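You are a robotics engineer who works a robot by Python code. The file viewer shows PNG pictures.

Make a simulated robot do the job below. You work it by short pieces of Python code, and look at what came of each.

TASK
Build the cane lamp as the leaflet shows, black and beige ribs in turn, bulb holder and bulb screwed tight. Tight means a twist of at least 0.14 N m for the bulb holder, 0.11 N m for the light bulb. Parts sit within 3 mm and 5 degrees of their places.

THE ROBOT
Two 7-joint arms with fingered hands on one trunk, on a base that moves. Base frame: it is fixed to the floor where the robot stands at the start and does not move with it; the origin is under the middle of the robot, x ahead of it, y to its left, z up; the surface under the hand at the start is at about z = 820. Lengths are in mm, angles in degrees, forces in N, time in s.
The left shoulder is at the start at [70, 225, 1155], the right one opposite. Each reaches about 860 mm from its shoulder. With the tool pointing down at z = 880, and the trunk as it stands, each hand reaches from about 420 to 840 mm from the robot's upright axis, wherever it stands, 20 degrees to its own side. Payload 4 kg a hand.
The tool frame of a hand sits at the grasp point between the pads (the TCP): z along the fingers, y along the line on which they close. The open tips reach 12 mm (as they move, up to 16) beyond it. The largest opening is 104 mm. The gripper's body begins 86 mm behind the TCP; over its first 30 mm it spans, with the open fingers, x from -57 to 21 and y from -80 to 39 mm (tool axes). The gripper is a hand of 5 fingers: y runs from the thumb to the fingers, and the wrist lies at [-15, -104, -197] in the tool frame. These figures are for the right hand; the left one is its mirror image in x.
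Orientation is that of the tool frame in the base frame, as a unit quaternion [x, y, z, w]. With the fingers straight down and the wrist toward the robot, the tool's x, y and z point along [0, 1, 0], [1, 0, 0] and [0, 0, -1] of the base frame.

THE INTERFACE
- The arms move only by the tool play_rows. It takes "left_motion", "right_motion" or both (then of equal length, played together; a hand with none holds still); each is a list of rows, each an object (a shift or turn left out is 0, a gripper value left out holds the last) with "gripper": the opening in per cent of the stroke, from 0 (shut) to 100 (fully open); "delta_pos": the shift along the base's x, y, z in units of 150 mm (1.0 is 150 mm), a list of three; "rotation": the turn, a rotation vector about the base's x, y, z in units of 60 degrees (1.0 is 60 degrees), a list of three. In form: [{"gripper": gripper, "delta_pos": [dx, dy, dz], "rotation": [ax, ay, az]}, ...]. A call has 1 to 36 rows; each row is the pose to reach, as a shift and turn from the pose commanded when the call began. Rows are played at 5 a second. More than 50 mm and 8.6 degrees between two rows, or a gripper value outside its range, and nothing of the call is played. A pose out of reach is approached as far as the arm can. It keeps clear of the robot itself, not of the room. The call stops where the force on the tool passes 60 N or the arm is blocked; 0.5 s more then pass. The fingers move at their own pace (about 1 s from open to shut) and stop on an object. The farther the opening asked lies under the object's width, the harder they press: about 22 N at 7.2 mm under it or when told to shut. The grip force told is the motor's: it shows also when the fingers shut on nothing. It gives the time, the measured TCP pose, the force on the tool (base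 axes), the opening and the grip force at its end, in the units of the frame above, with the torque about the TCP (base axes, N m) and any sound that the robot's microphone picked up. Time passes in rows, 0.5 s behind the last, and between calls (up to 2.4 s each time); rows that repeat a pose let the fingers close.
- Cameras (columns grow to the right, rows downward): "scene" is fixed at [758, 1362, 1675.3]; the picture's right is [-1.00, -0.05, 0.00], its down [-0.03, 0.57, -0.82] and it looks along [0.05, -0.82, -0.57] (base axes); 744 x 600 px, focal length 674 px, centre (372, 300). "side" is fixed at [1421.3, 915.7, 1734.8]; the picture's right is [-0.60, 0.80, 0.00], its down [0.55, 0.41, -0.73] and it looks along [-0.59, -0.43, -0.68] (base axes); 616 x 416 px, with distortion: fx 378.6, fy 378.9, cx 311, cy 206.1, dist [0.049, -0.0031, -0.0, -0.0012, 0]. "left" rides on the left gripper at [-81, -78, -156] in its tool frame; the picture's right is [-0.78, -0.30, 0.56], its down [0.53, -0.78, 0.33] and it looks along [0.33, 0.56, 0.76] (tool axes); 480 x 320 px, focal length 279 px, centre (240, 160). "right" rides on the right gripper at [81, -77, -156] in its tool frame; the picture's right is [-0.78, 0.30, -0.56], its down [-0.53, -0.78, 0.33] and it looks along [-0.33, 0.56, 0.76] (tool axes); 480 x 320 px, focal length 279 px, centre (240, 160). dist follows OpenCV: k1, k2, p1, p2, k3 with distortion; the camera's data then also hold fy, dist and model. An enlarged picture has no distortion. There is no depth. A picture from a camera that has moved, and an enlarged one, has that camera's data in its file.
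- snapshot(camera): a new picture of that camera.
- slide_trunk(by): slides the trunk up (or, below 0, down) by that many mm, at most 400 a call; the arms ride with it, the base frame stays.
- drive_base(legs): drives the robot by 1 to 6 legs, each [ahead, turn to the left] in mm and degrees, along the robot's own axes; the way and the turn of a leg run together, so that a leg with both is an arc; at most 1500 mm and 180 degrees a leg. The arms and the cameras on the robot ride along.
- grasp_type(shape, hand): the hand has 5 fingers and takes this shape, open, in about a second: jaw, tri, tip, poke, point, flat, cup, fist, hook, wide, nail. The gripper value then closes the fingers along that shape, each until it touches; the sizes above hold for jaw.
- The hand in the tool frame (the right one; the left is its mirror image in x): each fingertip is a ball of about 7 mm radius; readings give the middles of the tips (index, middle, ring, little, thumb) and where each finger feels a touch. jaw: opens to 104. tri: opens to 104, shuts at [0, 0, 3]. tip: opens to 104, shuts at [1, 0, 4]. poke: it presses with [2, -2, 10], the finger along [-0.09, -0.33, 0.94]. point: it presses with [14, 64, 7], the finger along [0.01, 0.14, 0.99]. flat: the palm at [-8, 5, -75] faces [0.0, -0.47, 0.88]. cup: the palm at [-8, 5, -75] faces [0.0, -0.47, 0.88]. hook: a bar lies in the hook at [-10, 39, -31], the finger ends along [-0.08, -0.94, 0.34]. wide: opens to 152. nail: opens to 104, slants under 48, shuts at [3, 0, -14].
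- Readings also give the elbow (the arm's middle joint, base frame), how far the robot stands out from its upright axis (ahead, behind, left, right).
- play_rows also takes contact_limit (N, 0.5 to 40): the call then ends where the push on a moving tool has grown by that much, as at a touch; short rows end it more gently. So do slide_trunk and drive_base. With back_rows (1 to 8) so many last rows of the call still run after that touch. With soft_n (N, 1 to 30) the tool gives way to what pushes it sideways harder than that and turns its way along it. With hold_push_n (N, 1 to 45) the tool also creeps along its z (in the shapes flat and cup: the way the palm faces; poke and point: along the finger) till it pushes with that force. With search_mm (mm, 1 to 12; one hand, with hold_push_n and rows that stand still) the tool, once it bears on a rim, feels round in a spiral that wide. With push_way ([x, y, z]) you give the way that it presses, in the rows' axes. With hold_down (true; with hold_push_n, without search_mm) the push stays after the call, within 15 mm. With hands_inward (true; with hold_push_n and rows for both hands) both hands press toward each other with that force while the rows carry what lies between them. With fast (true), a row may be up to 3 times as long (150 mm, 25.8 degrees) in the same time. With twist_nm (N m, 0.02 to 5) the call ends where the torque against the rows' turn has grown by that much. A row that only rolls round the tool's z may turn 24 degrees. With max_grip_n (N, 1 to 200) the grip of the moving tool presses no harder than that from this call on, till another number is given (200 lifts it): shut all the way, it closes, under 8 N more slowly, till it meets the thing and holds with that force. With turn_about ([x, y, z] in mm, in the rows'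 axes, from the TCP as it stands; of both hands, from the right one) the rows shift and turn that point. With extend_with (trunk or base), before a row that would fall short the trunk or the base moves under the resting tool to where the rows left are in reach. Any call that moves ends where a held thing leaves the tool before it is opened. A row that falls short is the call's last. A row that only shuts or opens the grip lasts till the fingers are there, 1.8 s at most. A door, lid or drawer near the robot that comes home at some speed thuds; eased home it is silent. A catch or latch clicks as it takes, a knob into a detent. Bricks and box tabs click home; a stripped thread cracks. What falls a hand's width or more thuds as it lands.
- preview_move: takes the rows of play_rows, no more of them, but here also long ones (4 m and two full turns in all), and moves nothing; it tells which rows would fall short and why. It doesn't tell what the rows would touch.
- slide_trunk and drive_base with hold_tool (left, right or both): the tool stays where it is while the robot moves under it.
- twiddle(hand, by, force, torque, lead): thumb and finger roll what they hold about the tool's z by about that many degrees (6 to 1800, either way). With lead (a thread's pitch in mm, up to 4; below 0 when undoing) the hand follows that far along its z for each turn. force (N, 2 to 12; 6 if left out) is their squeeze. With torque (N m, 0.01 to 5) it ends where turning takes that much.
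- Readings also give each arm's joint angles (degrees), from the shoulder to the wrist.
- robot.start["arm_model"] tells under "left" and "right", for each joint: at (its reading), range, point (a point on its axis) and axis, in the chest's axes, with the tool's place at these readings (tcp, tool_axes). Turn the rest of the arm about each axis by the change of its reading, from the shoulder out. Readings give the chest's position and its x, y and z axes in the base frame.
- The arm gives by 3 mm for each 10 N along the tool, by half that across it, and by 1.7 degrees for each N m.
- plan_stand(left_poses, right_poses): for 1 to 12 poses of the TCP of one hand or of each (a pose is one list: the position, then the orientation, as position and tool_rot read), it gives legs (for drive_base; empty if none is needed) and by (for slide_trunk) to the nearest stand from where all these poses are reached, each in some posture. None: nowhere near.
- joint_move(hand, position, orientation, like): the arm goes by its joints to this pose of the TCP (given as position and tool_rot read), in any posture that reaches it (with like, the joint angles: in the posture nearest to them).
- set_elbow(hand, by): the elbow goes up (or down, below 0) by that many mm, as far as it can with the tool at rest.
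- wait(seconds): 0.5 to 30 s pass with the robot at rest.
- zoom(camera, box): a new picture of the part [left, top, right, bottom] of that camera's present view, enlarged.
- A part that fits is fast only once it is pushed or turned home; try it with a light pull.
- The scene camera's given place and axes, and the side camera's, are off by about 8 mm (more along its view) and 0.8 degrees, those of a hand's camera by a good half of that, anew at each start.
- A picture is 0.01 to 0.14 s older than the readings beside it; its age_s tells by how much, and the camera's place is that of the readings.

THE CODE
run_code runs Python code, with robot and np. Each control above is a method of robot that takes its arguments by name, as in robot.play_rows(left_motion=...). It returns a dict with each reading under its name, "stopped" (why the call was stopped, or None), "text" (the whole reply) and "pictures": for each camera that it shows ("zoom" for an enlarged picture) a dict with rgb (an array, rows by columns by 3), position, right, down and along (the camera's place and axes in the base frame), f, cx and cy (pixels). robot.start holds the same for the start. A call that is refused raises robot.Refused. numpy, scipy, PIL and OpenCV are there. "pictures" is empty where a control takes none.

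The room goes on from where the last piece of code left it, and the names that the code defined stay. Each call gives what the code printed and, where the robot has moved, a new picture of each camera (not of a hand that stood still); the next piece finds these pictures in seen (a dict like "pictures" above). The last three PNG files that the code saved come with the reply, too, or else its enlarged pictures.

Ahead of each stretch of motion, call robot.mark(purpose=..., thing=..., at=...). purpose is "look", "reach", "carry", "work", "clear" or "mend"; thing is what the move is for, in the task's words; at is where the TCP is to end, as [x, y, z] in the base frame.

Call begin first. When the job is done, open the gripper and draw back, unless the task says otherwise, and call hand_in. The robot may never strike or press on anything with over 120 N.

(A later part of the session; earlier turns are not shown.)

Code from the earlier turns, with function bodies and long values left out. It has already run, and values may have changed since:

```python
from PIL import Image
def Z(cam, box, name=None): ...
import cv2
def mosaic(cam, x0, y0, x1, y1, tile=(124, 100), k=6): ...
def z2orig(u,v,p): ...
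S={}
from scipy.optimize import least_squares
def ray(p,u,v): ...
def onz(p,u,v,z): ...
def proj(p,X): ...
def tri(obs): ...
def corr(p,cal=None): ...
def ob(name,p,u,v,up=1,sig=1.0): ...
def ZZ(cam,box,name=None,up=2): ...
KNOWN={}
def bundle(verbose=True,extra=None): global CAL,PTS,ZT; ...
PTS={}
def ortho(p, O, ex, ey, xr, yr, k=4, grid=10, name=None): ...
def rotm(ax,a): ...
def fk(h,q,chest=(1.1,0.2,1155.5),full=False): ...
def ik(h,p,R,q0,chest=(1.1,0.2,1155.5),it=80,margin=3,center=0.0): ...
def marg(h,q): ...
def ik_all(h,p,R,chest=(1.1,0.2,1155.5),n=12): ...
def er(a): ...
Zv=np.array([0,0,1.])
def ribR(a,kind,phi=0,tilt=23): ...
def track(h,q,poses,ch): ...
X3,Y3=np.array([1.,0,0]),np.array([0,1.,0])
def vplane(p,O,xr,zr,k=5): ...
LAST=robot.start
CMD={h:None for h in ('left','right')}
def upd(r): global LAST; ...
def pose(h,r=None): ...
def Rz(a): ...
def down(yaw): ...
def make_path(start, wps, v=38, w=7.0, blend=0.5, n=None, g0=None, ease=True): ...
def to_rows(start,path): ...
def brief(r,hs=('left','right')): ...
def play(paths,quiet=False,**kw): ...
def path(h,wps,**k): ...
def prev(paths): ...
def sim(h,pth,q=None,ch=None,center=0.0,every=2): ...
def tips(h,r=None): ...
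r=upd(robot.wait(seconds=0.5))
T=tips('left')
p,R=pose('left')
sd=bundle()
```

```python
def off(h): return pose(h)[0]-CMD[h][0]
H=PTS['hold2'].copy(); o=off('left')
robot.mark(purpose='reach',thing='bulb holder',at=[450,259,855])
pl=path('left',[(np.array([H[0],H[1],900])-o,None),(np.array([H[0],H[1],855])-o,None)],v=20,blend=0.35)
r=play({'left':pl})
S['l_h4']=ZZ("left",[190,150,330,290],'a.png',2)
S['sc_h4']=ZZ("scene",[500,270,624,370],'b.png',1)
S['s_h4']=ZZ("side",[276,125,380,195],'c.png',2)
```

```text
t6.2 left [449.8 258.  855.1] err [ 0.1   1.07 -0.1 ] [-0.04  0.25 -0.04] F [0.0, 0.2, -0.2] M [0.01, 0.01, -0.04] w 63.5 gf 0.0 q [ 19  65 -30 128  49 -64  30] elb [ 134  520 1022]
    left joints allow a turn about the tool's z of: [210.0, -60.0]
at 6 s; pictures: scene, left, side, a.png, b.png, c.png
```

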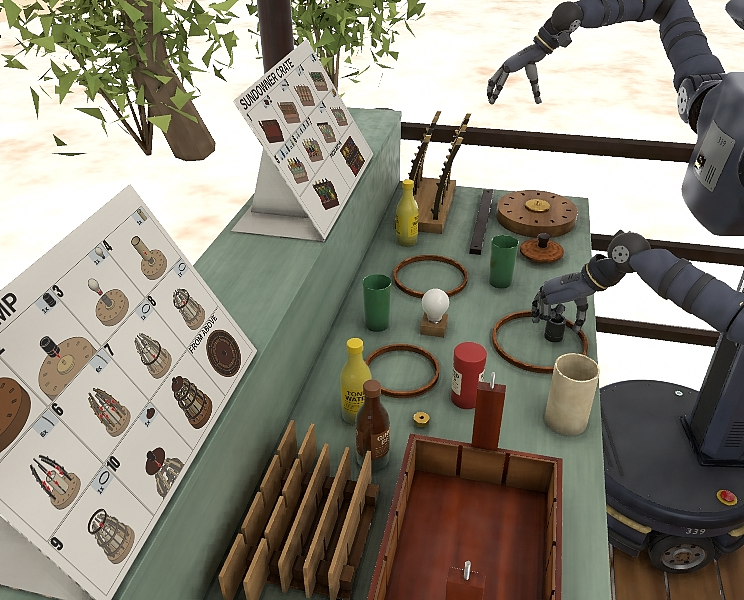

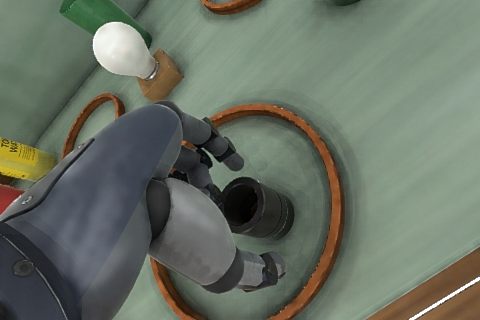

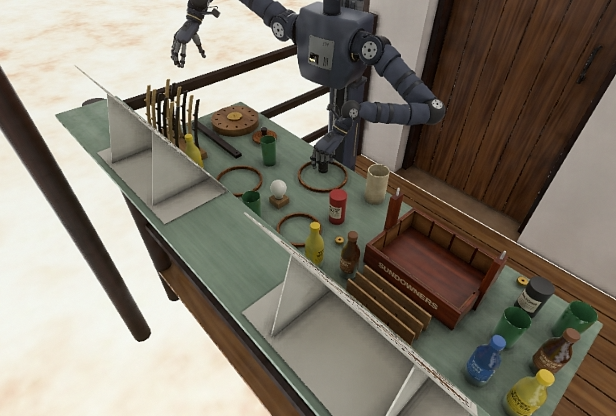

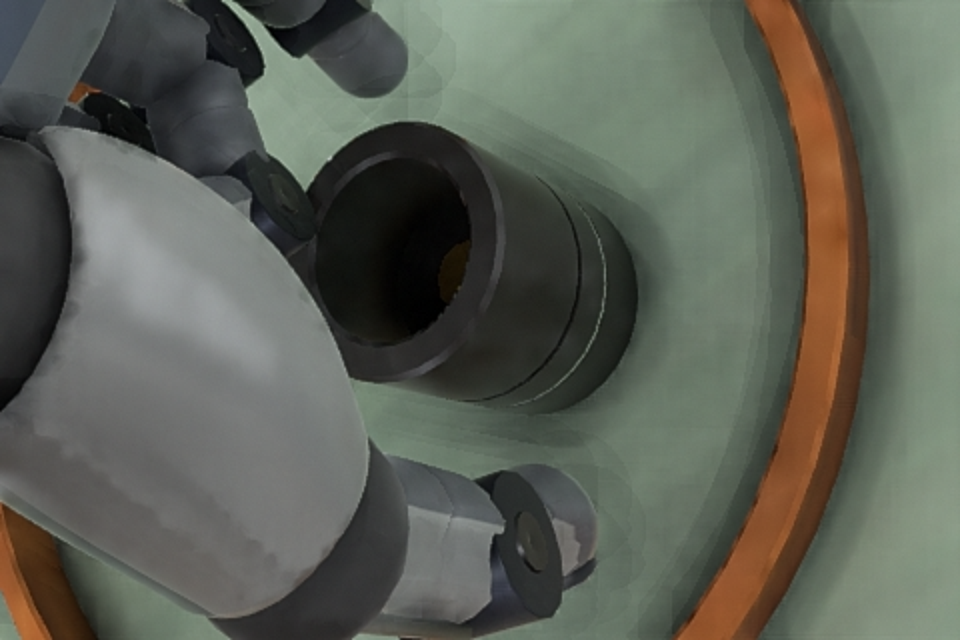

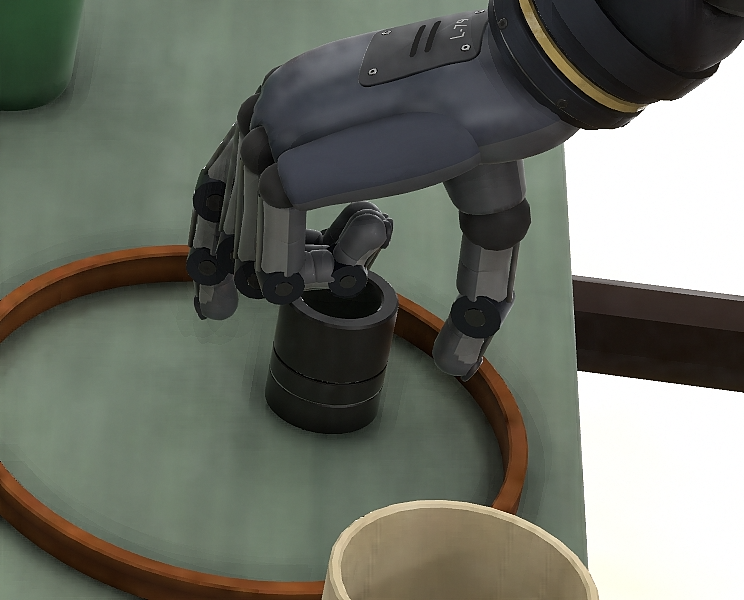

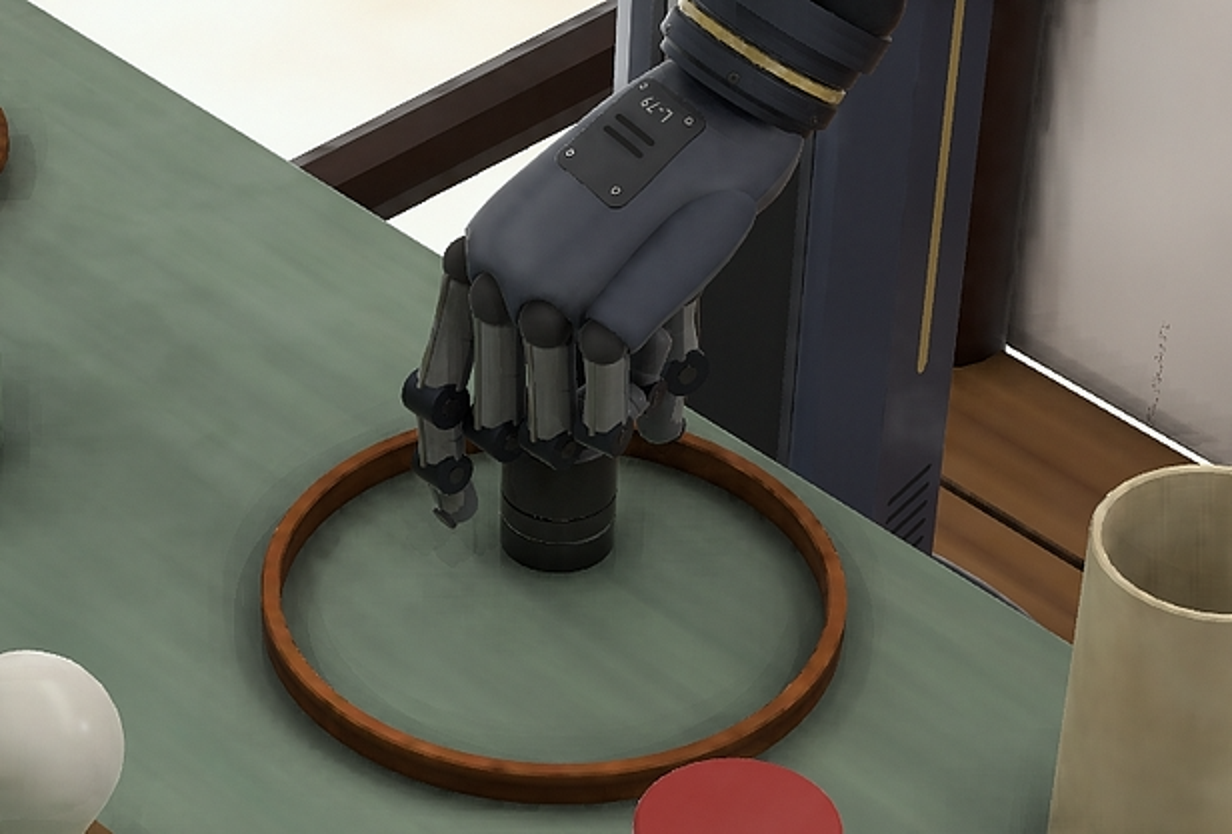

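```python
def grip(h,g,n=1,**kw):
    return play({h:[(CMD[h][0],CMD[h][1],g)]*n},**kw)
r=grip('left',0,2,max_grip_n=14); print(r['text'].split('right_position')[0])
S['l_h5']=ZZ("left",[190,150,330,290],'a.png',2)
NIP=PTS['nip'].copy()
pl=path('left',[([450,258,985],None),([420,-190,985],down(-55)),([NIP[0],NIP[1],930],None)],blend=0.45)
for x in pl: print(np.round(x[0]))
prev({'left':pl})
```

```text
t8.5 left [449.7 258.  855.3] err [-0.    1.07  0.1 ] [ 0.03  0.16 -0.04] F [-1.2, -0.4, 0.6] M [-0.02, -0.03, 0.0] w 31.4 gf 14.4 q [ 19  66 -30 128  49 -64  30] elb [ 134  520 1022]
    left_mean force: [-0.11, -0.07, 0.1]
    left_touch: [[0.9, 17.7, 3.5], -, -, -, [-0.6, -19.6, 3.4]]
    right_mean force: [-0.2, 0.04, 0.0]
    left joints allow a turn about the tool's z of: [210.0, -60.0]
time: 8.5
left_position: [449.7, 258.0, 855.3]
left_tool_rot: [0.819, 0.573, -0.001, -0.001]
left_wrist_force: [-1.2, -0.4, 0.6]
left_mean force: [-0.11, -0.07, 0.1]
left_moment: [-0.02, -0.03, 0.0]
left_grip_width: 31.4
left_grasp_force: 14.4
left_shape: tip
left_fingertips: [[0.3, 20.7, 3.7], [8.3, -3.0, -55.4], [25.9, -7.1, -61.9], [36.4, -7.9, -67.9], [0.2, -25.5, 2.9]]
left_touch: [[0.9, 17.7, 3.5], -, -, -, [-0.6, -19.6, 3.4]]
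left_joint angles: [19.1, 65.5, -30.3, 128.1, 48.6, -64.5, 30.0]
left_elbow: [134.3, 520.2, 1021.9]

[450. 257. 864.]
[450. 257. 891.]
[450. 258. 928.]
[450. 252. 958.]
[448. 234. 977.]
[446. 205. 985.]
[444. 168. 985.]
[442. 132. 985.]
[439.  95. 985.]
[437.  58. 985.]
[434.  22. 985.]
[432. -15. 985.]
[429. -52. 985.]
[427. -89. 985.]
[ 424. -125.  985.]
[ 422. -162.  985.]
[ 419. -195.  975.]
[ 415. -223.  954.]
[ 412. -243.  936.]
[ 411. -249.  930.]
every row is in reach
left fingertips at the last pose, as now bent (base frame): [[424.0, -266.0, 926.0], [416.0, -241.0, 984.0], [428.0, -228.0, 992.0], [437.0, -222.0, 998.0], [397.0, -228.0, 927.0]]
at 9 s; pictures: scene, left, side, a.png
```

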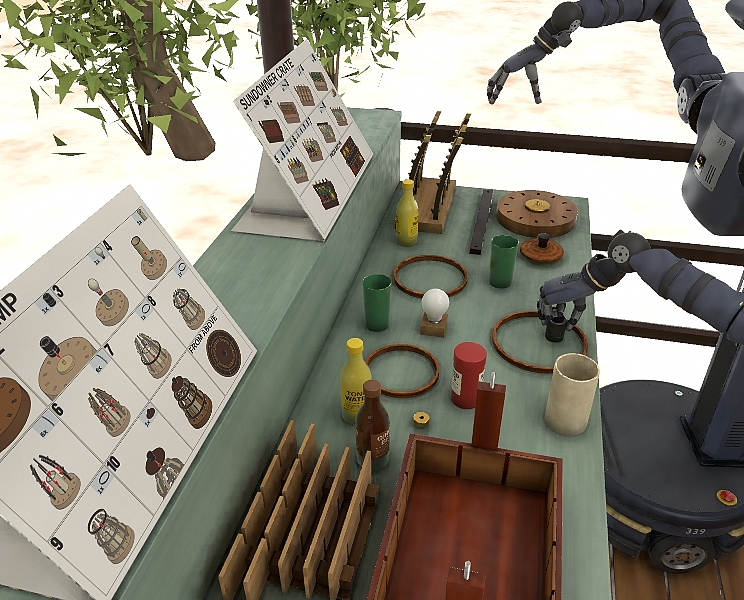

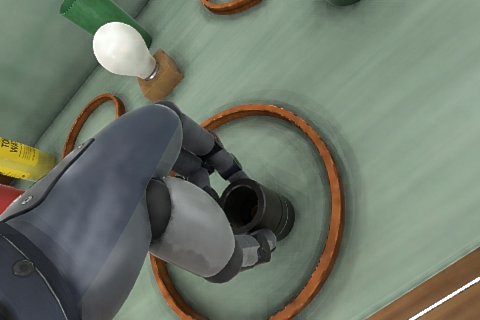

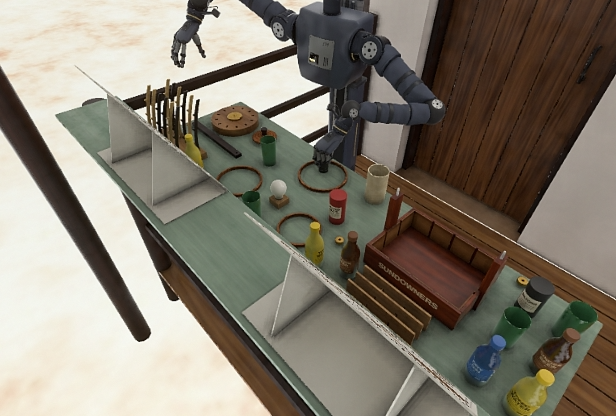

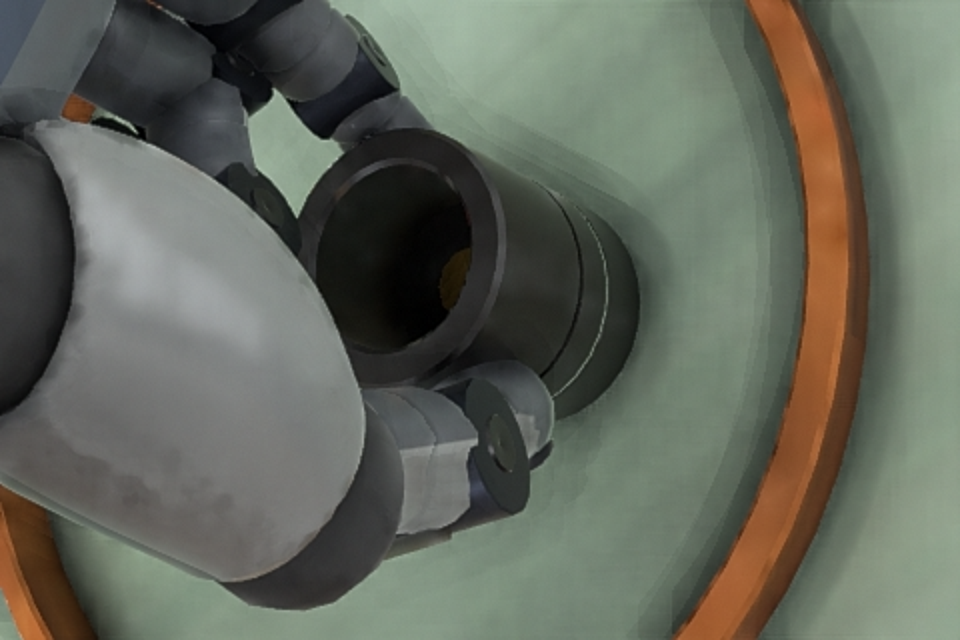

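```python
robot.mark(purpose='carry',thing='bulb holder',at=[411,-249,905])
pl=path('left',[([450,257,975],None),([420,-190,975],down(-55)),([NIP[0],NIP[1]-1,925],None)],blend=0.45)
r=play({'left':pl}); print(r.get('left_touch'))
S['l_b1']=ZZ("left",[160,80,480,320],'a.png',3)
S['sc_b1']=ZZ("scene",[480,150,604,250],'b.png',1)
S['s_b1']=ZZ("side",[190,80,294,150],'c.png',2)
```

```text
t13.2 left [ 412.  -250.5  925. ] err [ 0.63 -0.47  0.  ] [-0.03  0.11 -0.09] F [-0.6, 0.7, -1.0] M [-0.04, 0.01, 0.0] w 31.1 gf 14.2 q [ 77  -9 -85  90  52 -70  46] elb [ 386  153 1087]
    left_touch: [[0.9, 17.3, 3.5], -, -, -, [0.5, -19.9, 2.6]]
    left joints allow a turn about the tool's z of: [80.0, -40.0]
[[0.9, 17.3, 3.5], None, None, None, [0.5, -19.9, 2.6]]
at 13 s; pictures: scene, left, side, a.png, b.png, c.png
```

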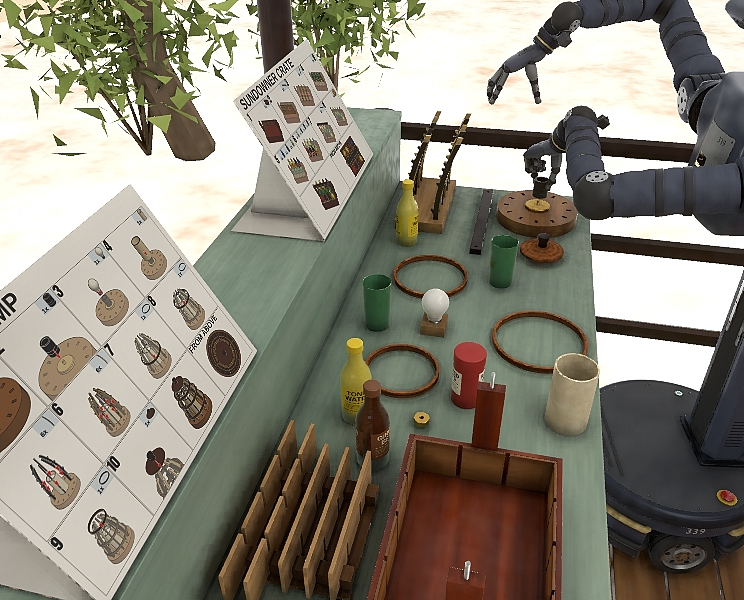

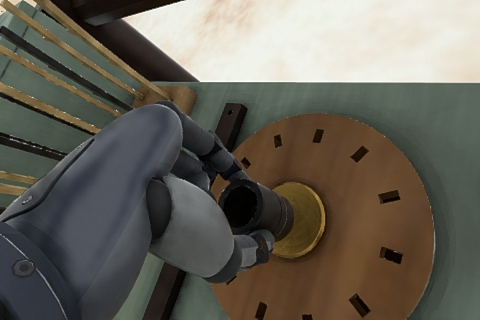

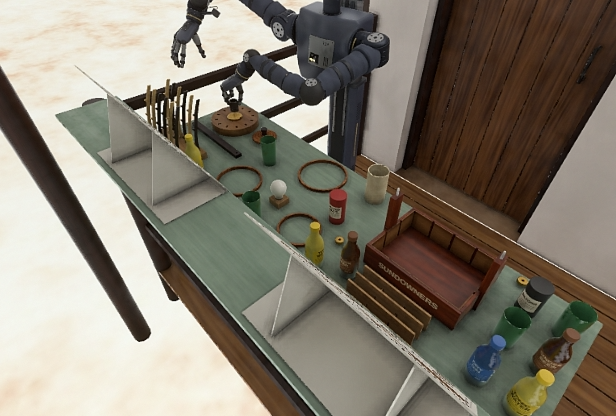

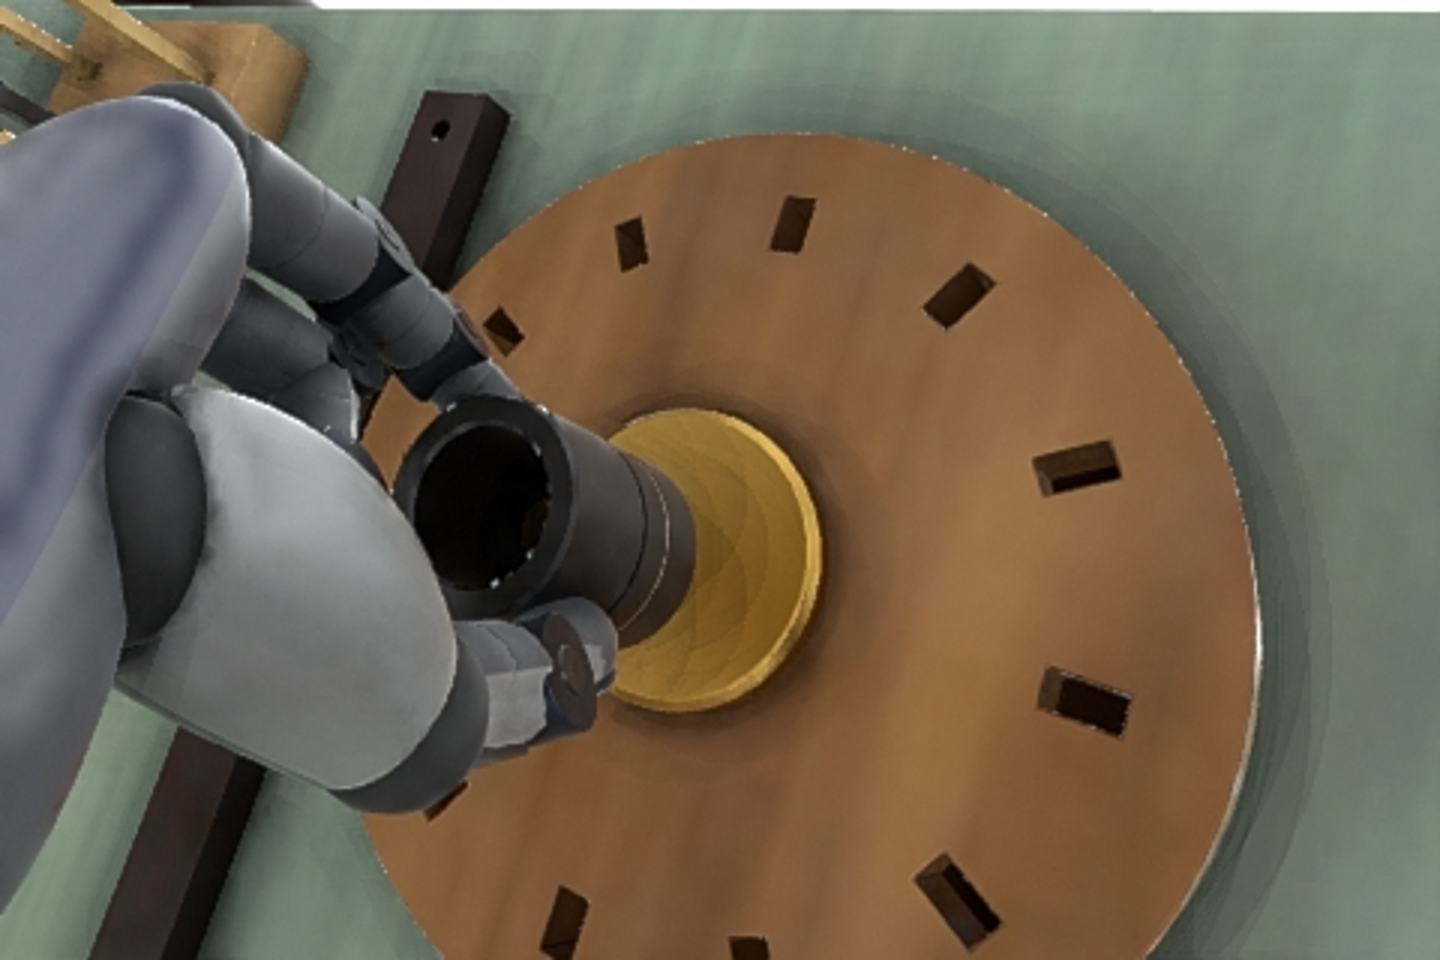

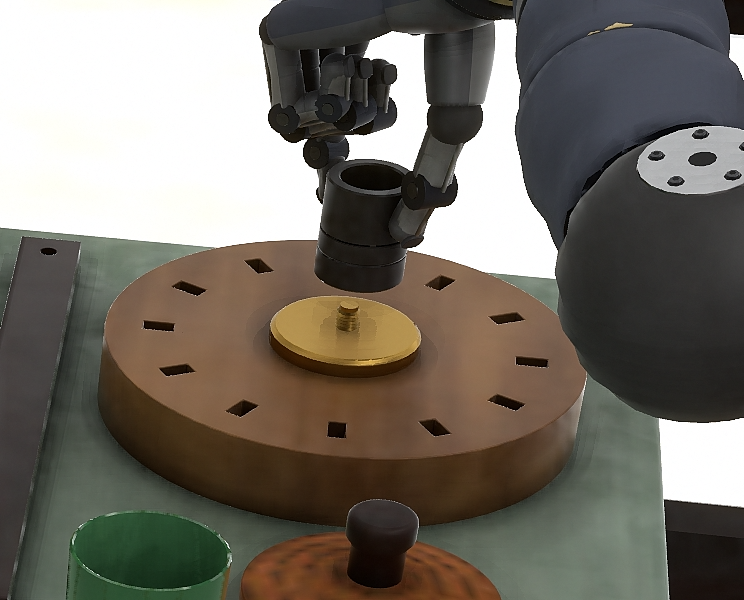

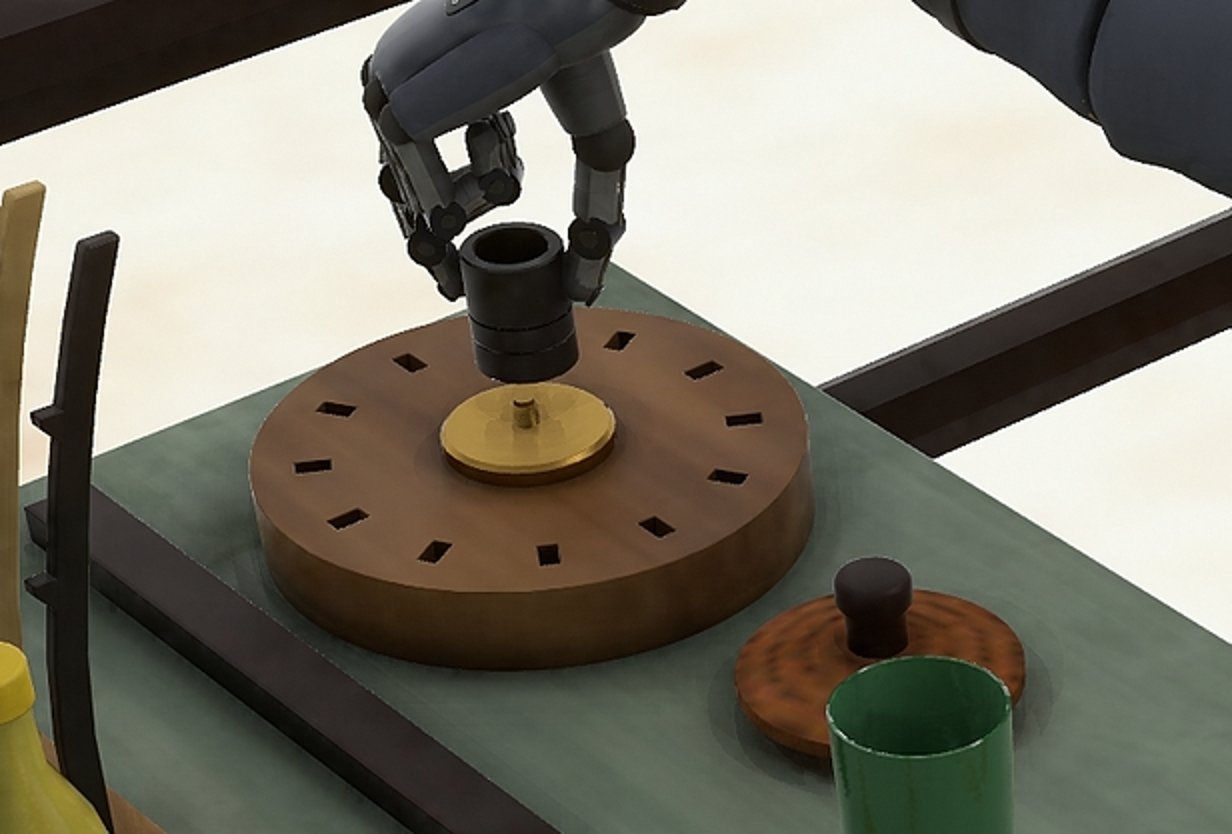

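```python
def slotfit():
    A=[a for a in range(0,360,30) if 's%d'%a in PTS]; X=np.array([PTS['s%d'%a] for a in A])
    f=lambda x:np.concatenate([x[0]+x[2]*np.cos(np.radians(np.array(A)+x[3]))-X[:,0],x[1]+x[2]*np.sin(np.radians(np.array(A)+x[3]))-X[:,1]])
    s=least_squares(f,[410,-250,80,-10]); print('slot circle',s.x,'z',X[:,2].mean(),'rms',np.sqrt(np.mean(s.fun**2)))
    return np.array([s.x[0],s.x[1],X[:,2].mean()]),s.x[2],s.x[3]
C,RS,A0=slotfit()
def match_slots(p,uvs,up,sig=1.0):
    pr=proj(corr(p),np.array([C+RS*er(a) for a in range(0,360,30)]))*up
    for uv in uvs:
        i=np.argmin(np.linalg.norm(pr-uv,axis=1)); print(i*30,np.round(pr[i]-uv),end='; '); ob('s%d'%(i*30),p,*uv,up=up,sig=sig)
    print()
match_slots(S['l_b1'],[(503,331),(632,243),(793,224),(959,296),(1078,467),(1085,703),(958,901),(565,925)],3,0.6)
match_slots(S['sc_b1'],[(507,318),(531,361)],1)
match_slots(S['s_b1'],[(656,526),(728,477),(744,419),(704,370),(620,341)],2)
ob('bh2',S['l_b1'],440,129,3)
ob('hold3',S['sc_b1'],371,177);ob('hold3',S['s_b1'],510,247,2);ob('hold3',S['l_b1'],482,505,3)
p,R=pose('left'); KNOWN['hold3']=(p+R@np.array([0.5,-1.1,-10]),0.8)
sd=bundle(); C,RS,A0=slotfit()
print(PTS['hold3'],KNOWN['hold3'],PTS['nip'],sd['nip'])
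def draw(p,curves,name=None,up=2,crop=None,gam=0.7):
    c=corr(p); im=cv2.resize((255*(p['rgb']/255.)**gam).astype(np.uint8),None,fx=up,fy=up,interpolation=cv2.INTER_CUBIC)
    for X,col in curves:
        uv=(proj(c,X)+0.5)*up-0.5
        if len(uv)==1: cv2.circle(im,tuple(int(v) for v in uv[0]*16),40,col,1,cv2.LINE_AA,4)
        else: cv2.polylines(im,[np.int32(uv*16)],False,col,1,cv2.LINE_AA,4)
    if crop is not None: im=im[crop[1]*up:crop[3]*up,crop[0]*up:crop[2]*up]
    if name: Image.fromarray(im).save(name)
    return im
def circ(c,r,n=48): 
    a=np.linspace(0,2*np.pi,n); return np.asarray(c)+r*np.stack([np.cos(a),np.sin(a),0*a],1)
h3=PTS['hold3']
cv=[(circ(h3,18.3),(255,0,0)),(circ(h3-Zv*44.5,18.3),(255,0,0)),(circ(PTS['nip'],4),(0,0,255))]
a=draw(S['sc_b1'],cv,up=3,crop=(280,140,440,340)); b=draw(S['s_b1'],cv,up=5,crop=(215,105,315,225)); c=draw(S['l_b1'],cv,up=5,crop=(120,115,260,235))
Image.fromarray(np.hstack([a,b,c])).save('a.png')
```

```text
slot circle [ 411.08 -250.54   80.41  -10.56] z 854.5143793488521 rms 0.12830611807160028
330 [7. 8.]; 300 [8. 9.]; 270 [10.  9.]; 240 [12. 10.]; 210 [14. 14.]; 180 [15. 15.]; 150 [13. 19.]; 90 [ 7. 17.]; 
210 [-0. -0.]; 180 [1. 0.]; 
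90 [0. 0.]; 120 [-0. -1.]; 150 [ 0. -0.]; 180 [-0. -0.]; 210 [-0. -1.]; 
cost 28.653554159476485 n 333 zt 819.9247542852103
scene [ 4.05  0.35 -4.89 -0.14 -0.32  0.63] [2.29 2.06 3.21 0.08 0.08 0.11]
side [ 0.78  0.67 -1.71 -0.24  0.13 -0.34] [3.04 2.59 3.32 0.11 0.11 0.09]
left [-5.62  2.55 -2.71 -0.28  0.11  0.33] [0.91 0.89 0.89 0.17 0.19 0.12]
right [ 3.76 -0.81  9.54  0.06  0.06 -0.62] [1.33 1.68 1.19 0.21 0.2  0.18]
  res bs_c left [-1.31 -5.18]
  res lt1 left [-1.86  4.65]
slot circle [ 413.07 -253.27   80.59  -10.41] z 854.1177045897163 rms 0.1530734513705683
[ 411.99 -249.16  935.26] (array([ 411.8 , -249.31,  935.  ]), 0.8) [ 413.28 -251.64  873.53] [0.91 1.79 1.19]
at 13 s; pictures: a.png
```

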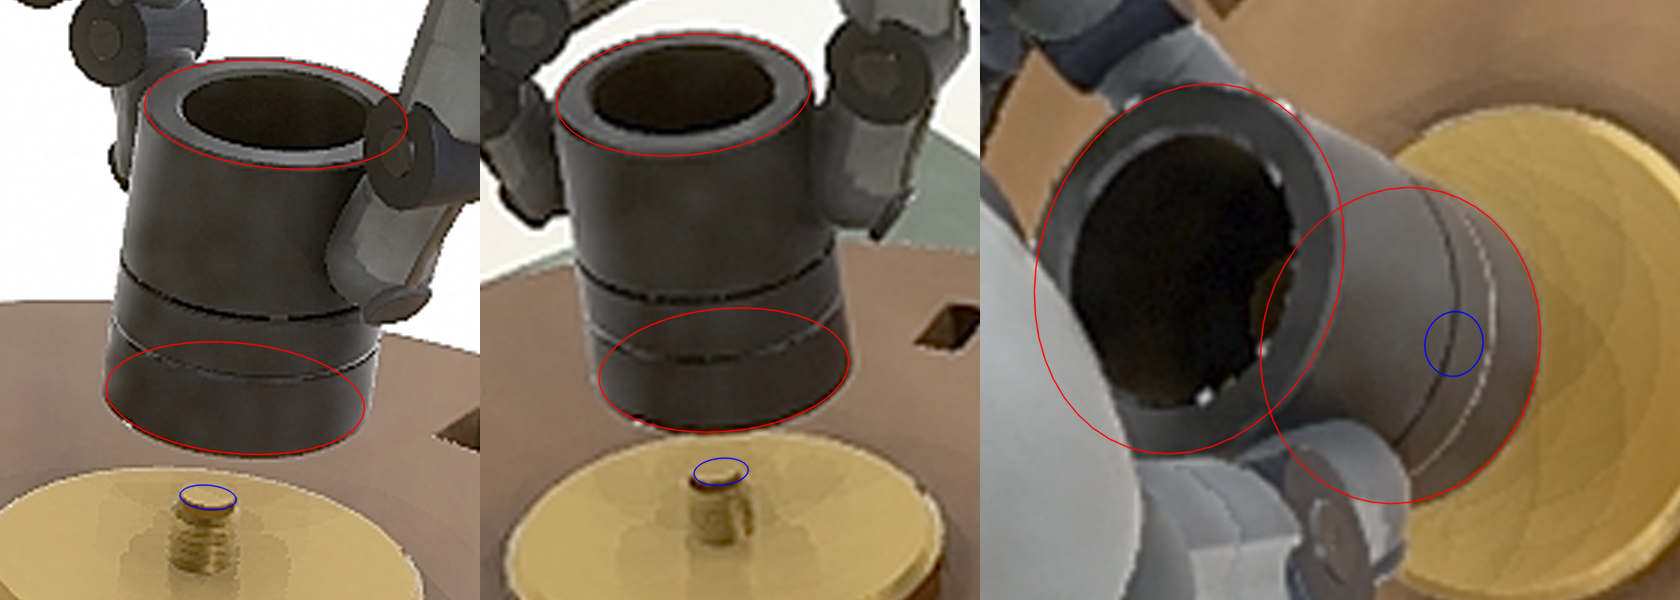

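```python
d=C-h3; d[2]=0; print(d)
p0=CMD['left'][0].copy(); Rl=CMD['left'][1]
pl=[(p0+d*0.6-Zv*3,Rl,None),(p0+d-Zv*7,Rl,None),(p0+d-Zv*11,Rl,None)]+[(p0+d-Zv*z,Rl,None) for z in np.arange(13,29,1.5)]
cmd_xy=(p0+d)[:2]
r=play({'left':pl},contact_limit=3); print(r.get('left_touch'))
S['l_b2']=ZZ("left",[200,150,350,270],'a.png',2)
S['sc_b2']=ZZ("scene",[480,150,604,250],'b.png',1)
```

```text
[ 1.07 -4.11  0.  ]
STOPPED: stopped in row 14 (left hand): the force on the tool changed by as much as was asked; the commanded pose now lies on the row's line, as far along as the tool got
t16.5 left [ 412.7 -254.   900.5] err [0. 0. 0.] [0. 0. 0.] F [0.6, -0.8, -0.6] M [-0.05, -0.01, -0.01] w 31.4 gf 14.7 q [ 79 -10 -90  88  52 -65  48] elb [ 384  153 1094]
    left_touch: [[1.2, 16.8, 3.3], -, -, -, [-0.1, -20.4, 3.5]]
    left joints allow a turn about the tool's z of: [80.0, -40.0]
    stopped in row 14 (left hand): the force on the tool changed by as much as was asked; the commanded pose now lies on the row's line, as far along as the tool got
[[1.2, 16.8, 3.3], None, None, None, [-0.1, -20.4, 3.5]]
at 17 s; pictures: scene, left, side, a.png, b.png
```

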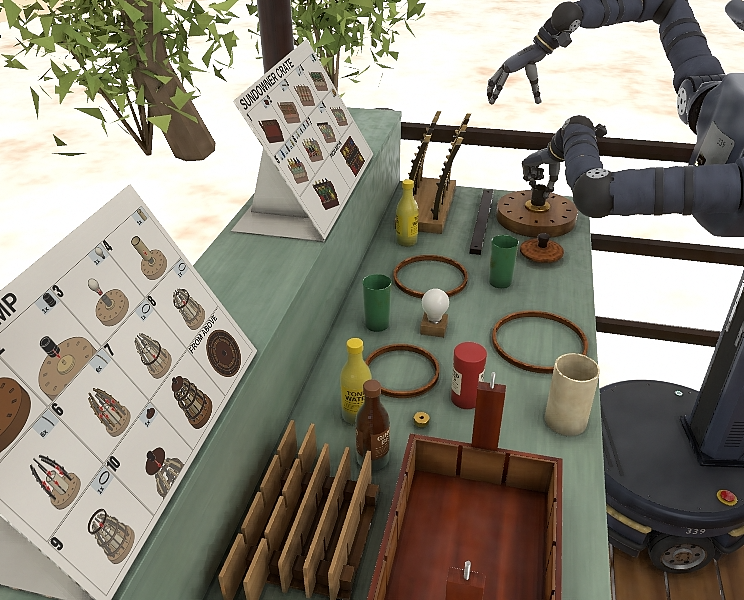

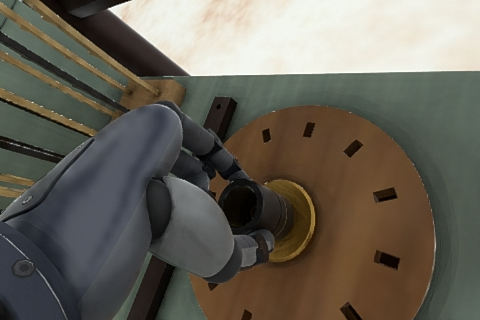

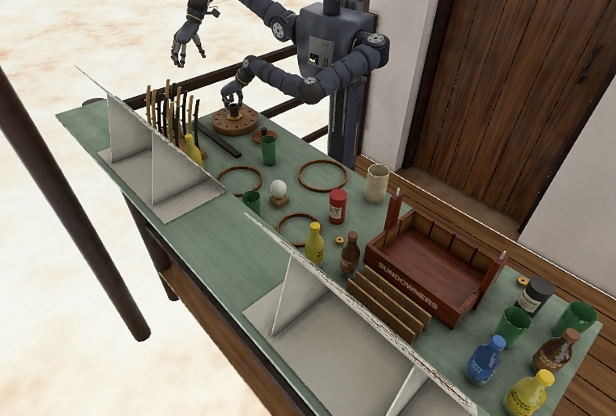

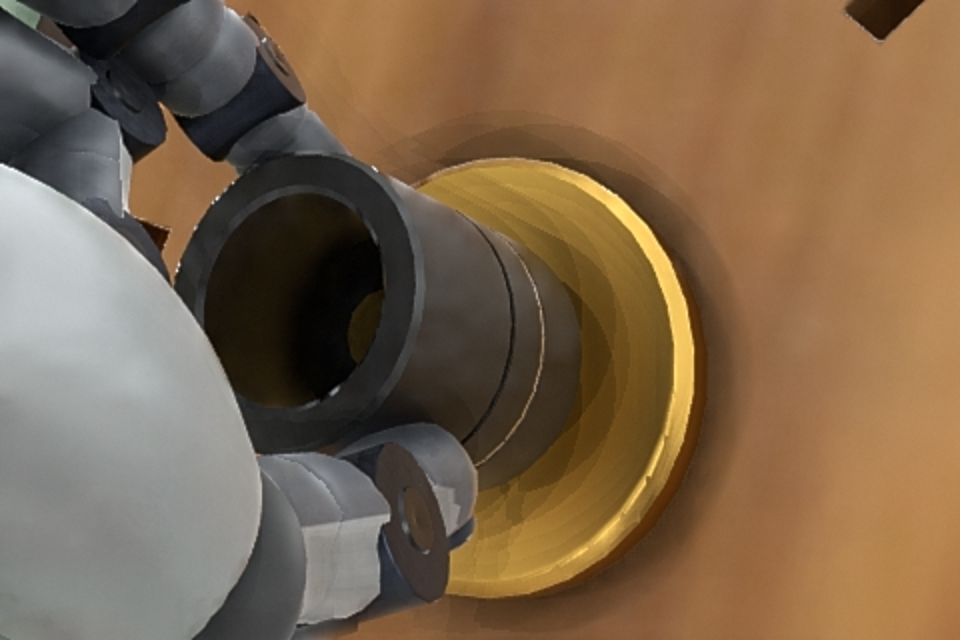

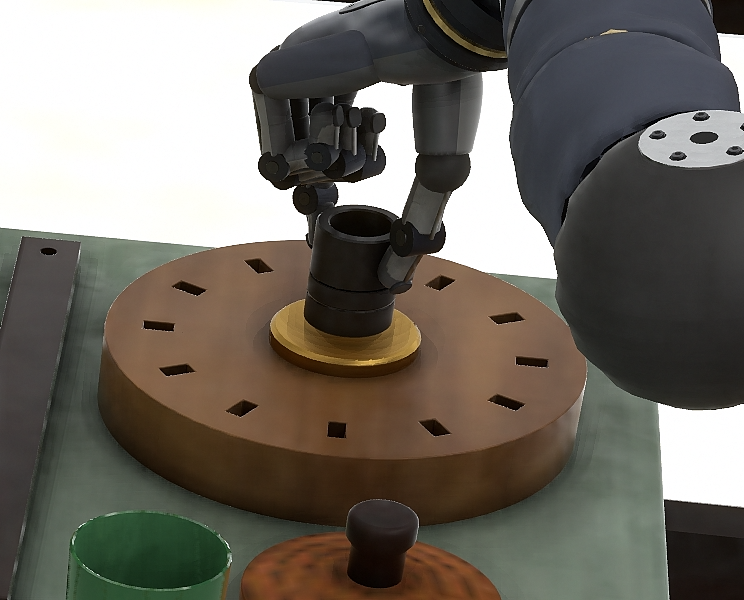

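```python
robot.mark(purpose='work',thing='bulb holder',at=[413,-254,897])
r=upd(robot.twiddle(hand='left',by=1200,force=8,torque=0.19,lead=1.5)); brief(r,['left'])
S['l_b3']=ZZ("left",[200,150,350,270],'a.png',2)
S['sc_b3']=ZZ("scene",[480,150,604,250],'b.png',1)
```

```text
t75.8 left [ 413.5 -253.4  897.6] err [ 0.8  0.6 -2.9] [0. 0. 0.] F [0.2, 0.0, 0.2] M [-0.03, -0.01, -0.01] w 29.3 gf 0.1 q [ 79 -10 -90  88  52 -65  48] elb [ 383  147 1091]
    fingers rolled: 1141.0
    strokes: 30
at 76 s; pictures: scene, left, side, a.png, b.png
```

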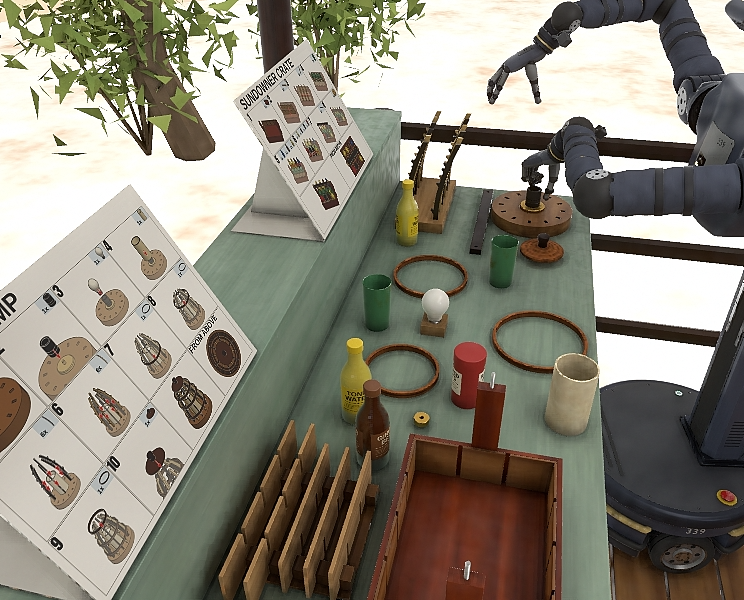

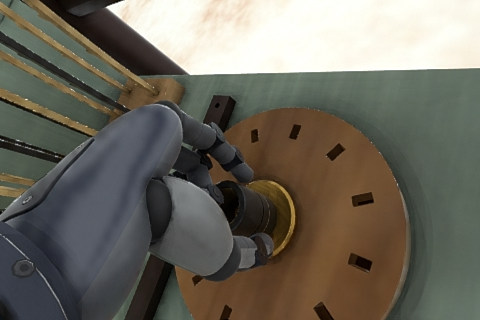

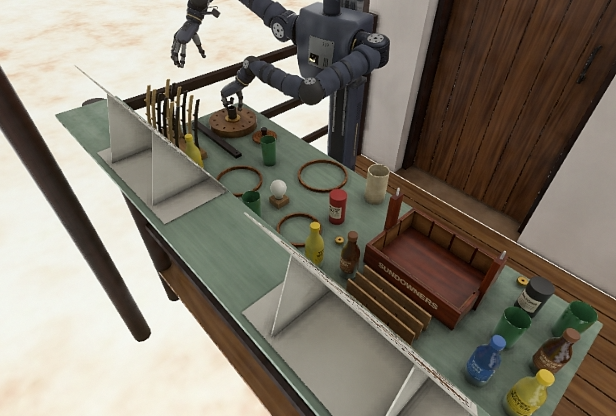

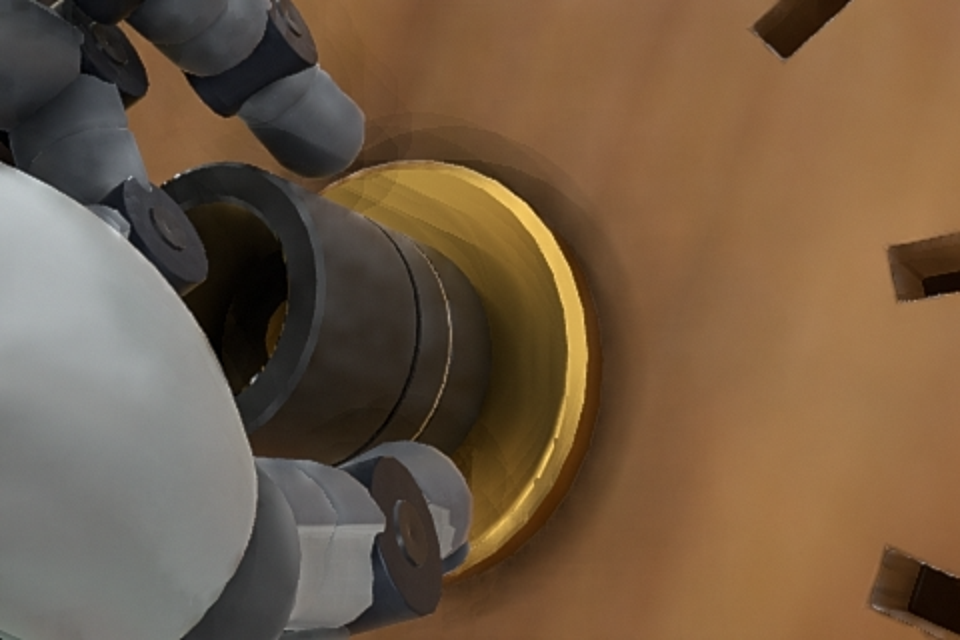

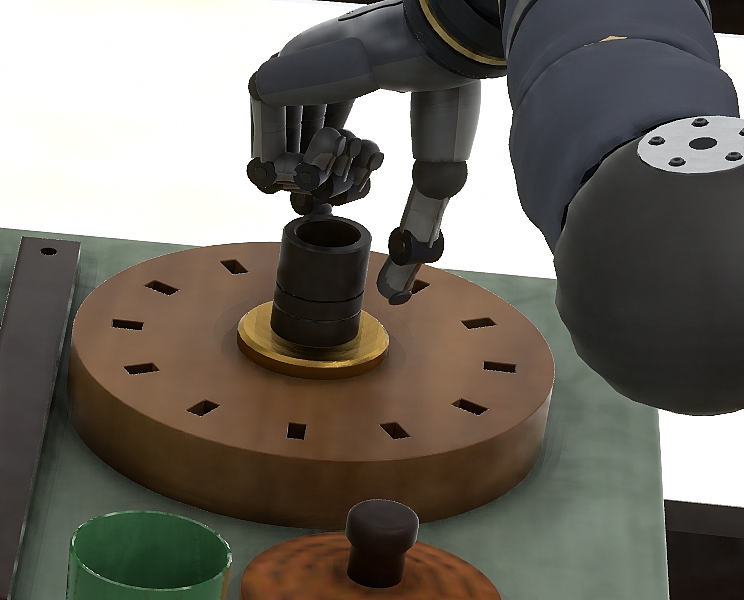

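```python
S['l_b3f']=ZZ("left",[160,80,480,320]); S['s_b3']=ZZ("side",[190,80,294,150]); S['r_b3']=ZZ("right",[0,160,240,320])
def fit_base(views,C0,a0,rs=None,z=None,verbose=True):
    # views: (pic,[uv],up,sig)
    rs=RS if rs is None else rs; z=C0[2] if z is None else z
    def pts(x): 
        a=np.radians(np.arange(0,360,30)+x[2]); return np.stack([x[0]+rs*np.cos(a),x[1]+rs*np.sin(a),z+0*a],1)
    cs=[corr(v[0]) for v in views]
    def f(x):
        r=[]
        for c,(p,uvs,up,sg) in zip(cs,views):
            pr=proj(c,pts(x))
            for uv in uvs:
                uv=(np.array(uv)+0.5)/up-0.5; i=np.argmin(np.linalg.norm(pr-uv,axis=1)); r+=list((pr[i]-uv)/sg)
        return np.array(r)
    s=least_squares(f,[C0[0],C0[1],a0],loss='soft_l1')
    if verbose: print('base',s.x,'rms',np.sqrt(np.mean(s.fun**2)),len(s.fun)//2)
    return np.array([s.x[0],s.x[1],z]),s.x[2]
Cold,Aold=C.copy(),A0
Cn,An=fit_base([(S['sc_b3'],[(127,324),(141,369),(203,408),(296,431),(395,430),(469,406),(499,367),(478,323),(161,287),(233,267)],1,1)],C+[14,0,0],A0-3)
i0=ortho(S['l_b1'],Cold,X3,Y3,(-110,110),(-110,110),3,grid=0); i1=ortho(S['l_b3f'],Cn,X3,Y3,(-110,110),(-110,110),3,grid=0)
i2=ortho(S['sc_b1'],Cold,X3,Y3,(-110,110),(-110,110),3,grid=0); i3=ortho(S['sc_b3'],Cn,X3,Y3,(-110,110),(-110,110),3,grid=0)
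Image.fromarray(np.vstack([np.hstack([i0,i1]),np.hstack([i2,i3])])).save('b.png')
cv=[(circ(Cn*[1,1,0]+Zv*907.5,18.3),(255,0,0)),(circ(Cn*[1,1,0]+Zv*862.5,18.3),(255,0,0)),(circ(Cn*[1,1,0]+Zv*862.5,30.5),(0,0,255)),(circ(Cn,32.4),(0,0,255))]
a=draw(S['sc_b3'],cv,up=3,crop=(230,190,400,390)); b=draw(S['s_b3'],cv,up=5,crop=(205,130,310,250)); c=draw(S['l_b3'],cv,up=2,crop=(40,20,340,320))
Image.fromarray(np.hstack([a,b,c])).save('a.png')
print(LAST['text'])
```

```text
base [ 427.37 -250.83  -12.41] rms 0.5306448205979627 10
time: 75.8
left_position: [413.5, -253.4, 897.6]
left_tool_rot: [0.954, 0.3, 0.0, 0.001]
left_wrist_force: [0.2, 0.0, 0.2]
left_moment: [-0.03, -0.01, -0.01]
left_grip_width: 29.3
left_grasp_force: 0.1
left_shape: tip
left_fingertips: [[-11.5, 23.2, 3.5], [7.7, -3.5, -51.4], [25.0, -6.2, -59.5], [36.2, -6.6, -64.4], [12.3, -24.2, 4.5]]
left_joint angles: [78.6, -9.5, -89.7, 88.2, 52.1, -65.1, 48.0]
left_elbow: [383.3, 147.3, 1091.0]
right_position: [487.2, -369.7, 1100.3]
right_tool_rot: [0.707, 0.707, 0.0, -0.001]
right_wrist_force: [-0.2, -0.7, -0.4]
right_moment: [0.02, 0.0, -0.02]
right_grip_width: 103.6
right_grasp_force: 0.0
right_shape: jaw
right_fingertips: [[6.1, 57.7, 3.4], [-11.7, 58.7, 4.7], [-27.3, 59.0, 0.1], [-42.3, 57.0, -19.0], [0.6, -59.2, 2.0]]
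right_joint angles: [-4.8, 115.5, 15.8, 114.9, 96.7, -56.6, 35.7]
right_elbow: [103.7, -521.6, 1297.1]
trunk travel left (down, up): [-649.0, 291.0]
robot x, y, heading: [-0.6, 0.4, -0.3]
stands out: [562.0, 270.0, 308.0, 600.0]
chest position: [-0.8, -1.0, 1152.4]
chest axes: [[1.0, 0.0001, -0.0001], [-0.0001, 1.0, 0.0002], [0.0001, -0.0002, 1.0]]
fingers rolled: 1141.0
strokes: 30
at 76 s; pictures: b.png, a.png
```

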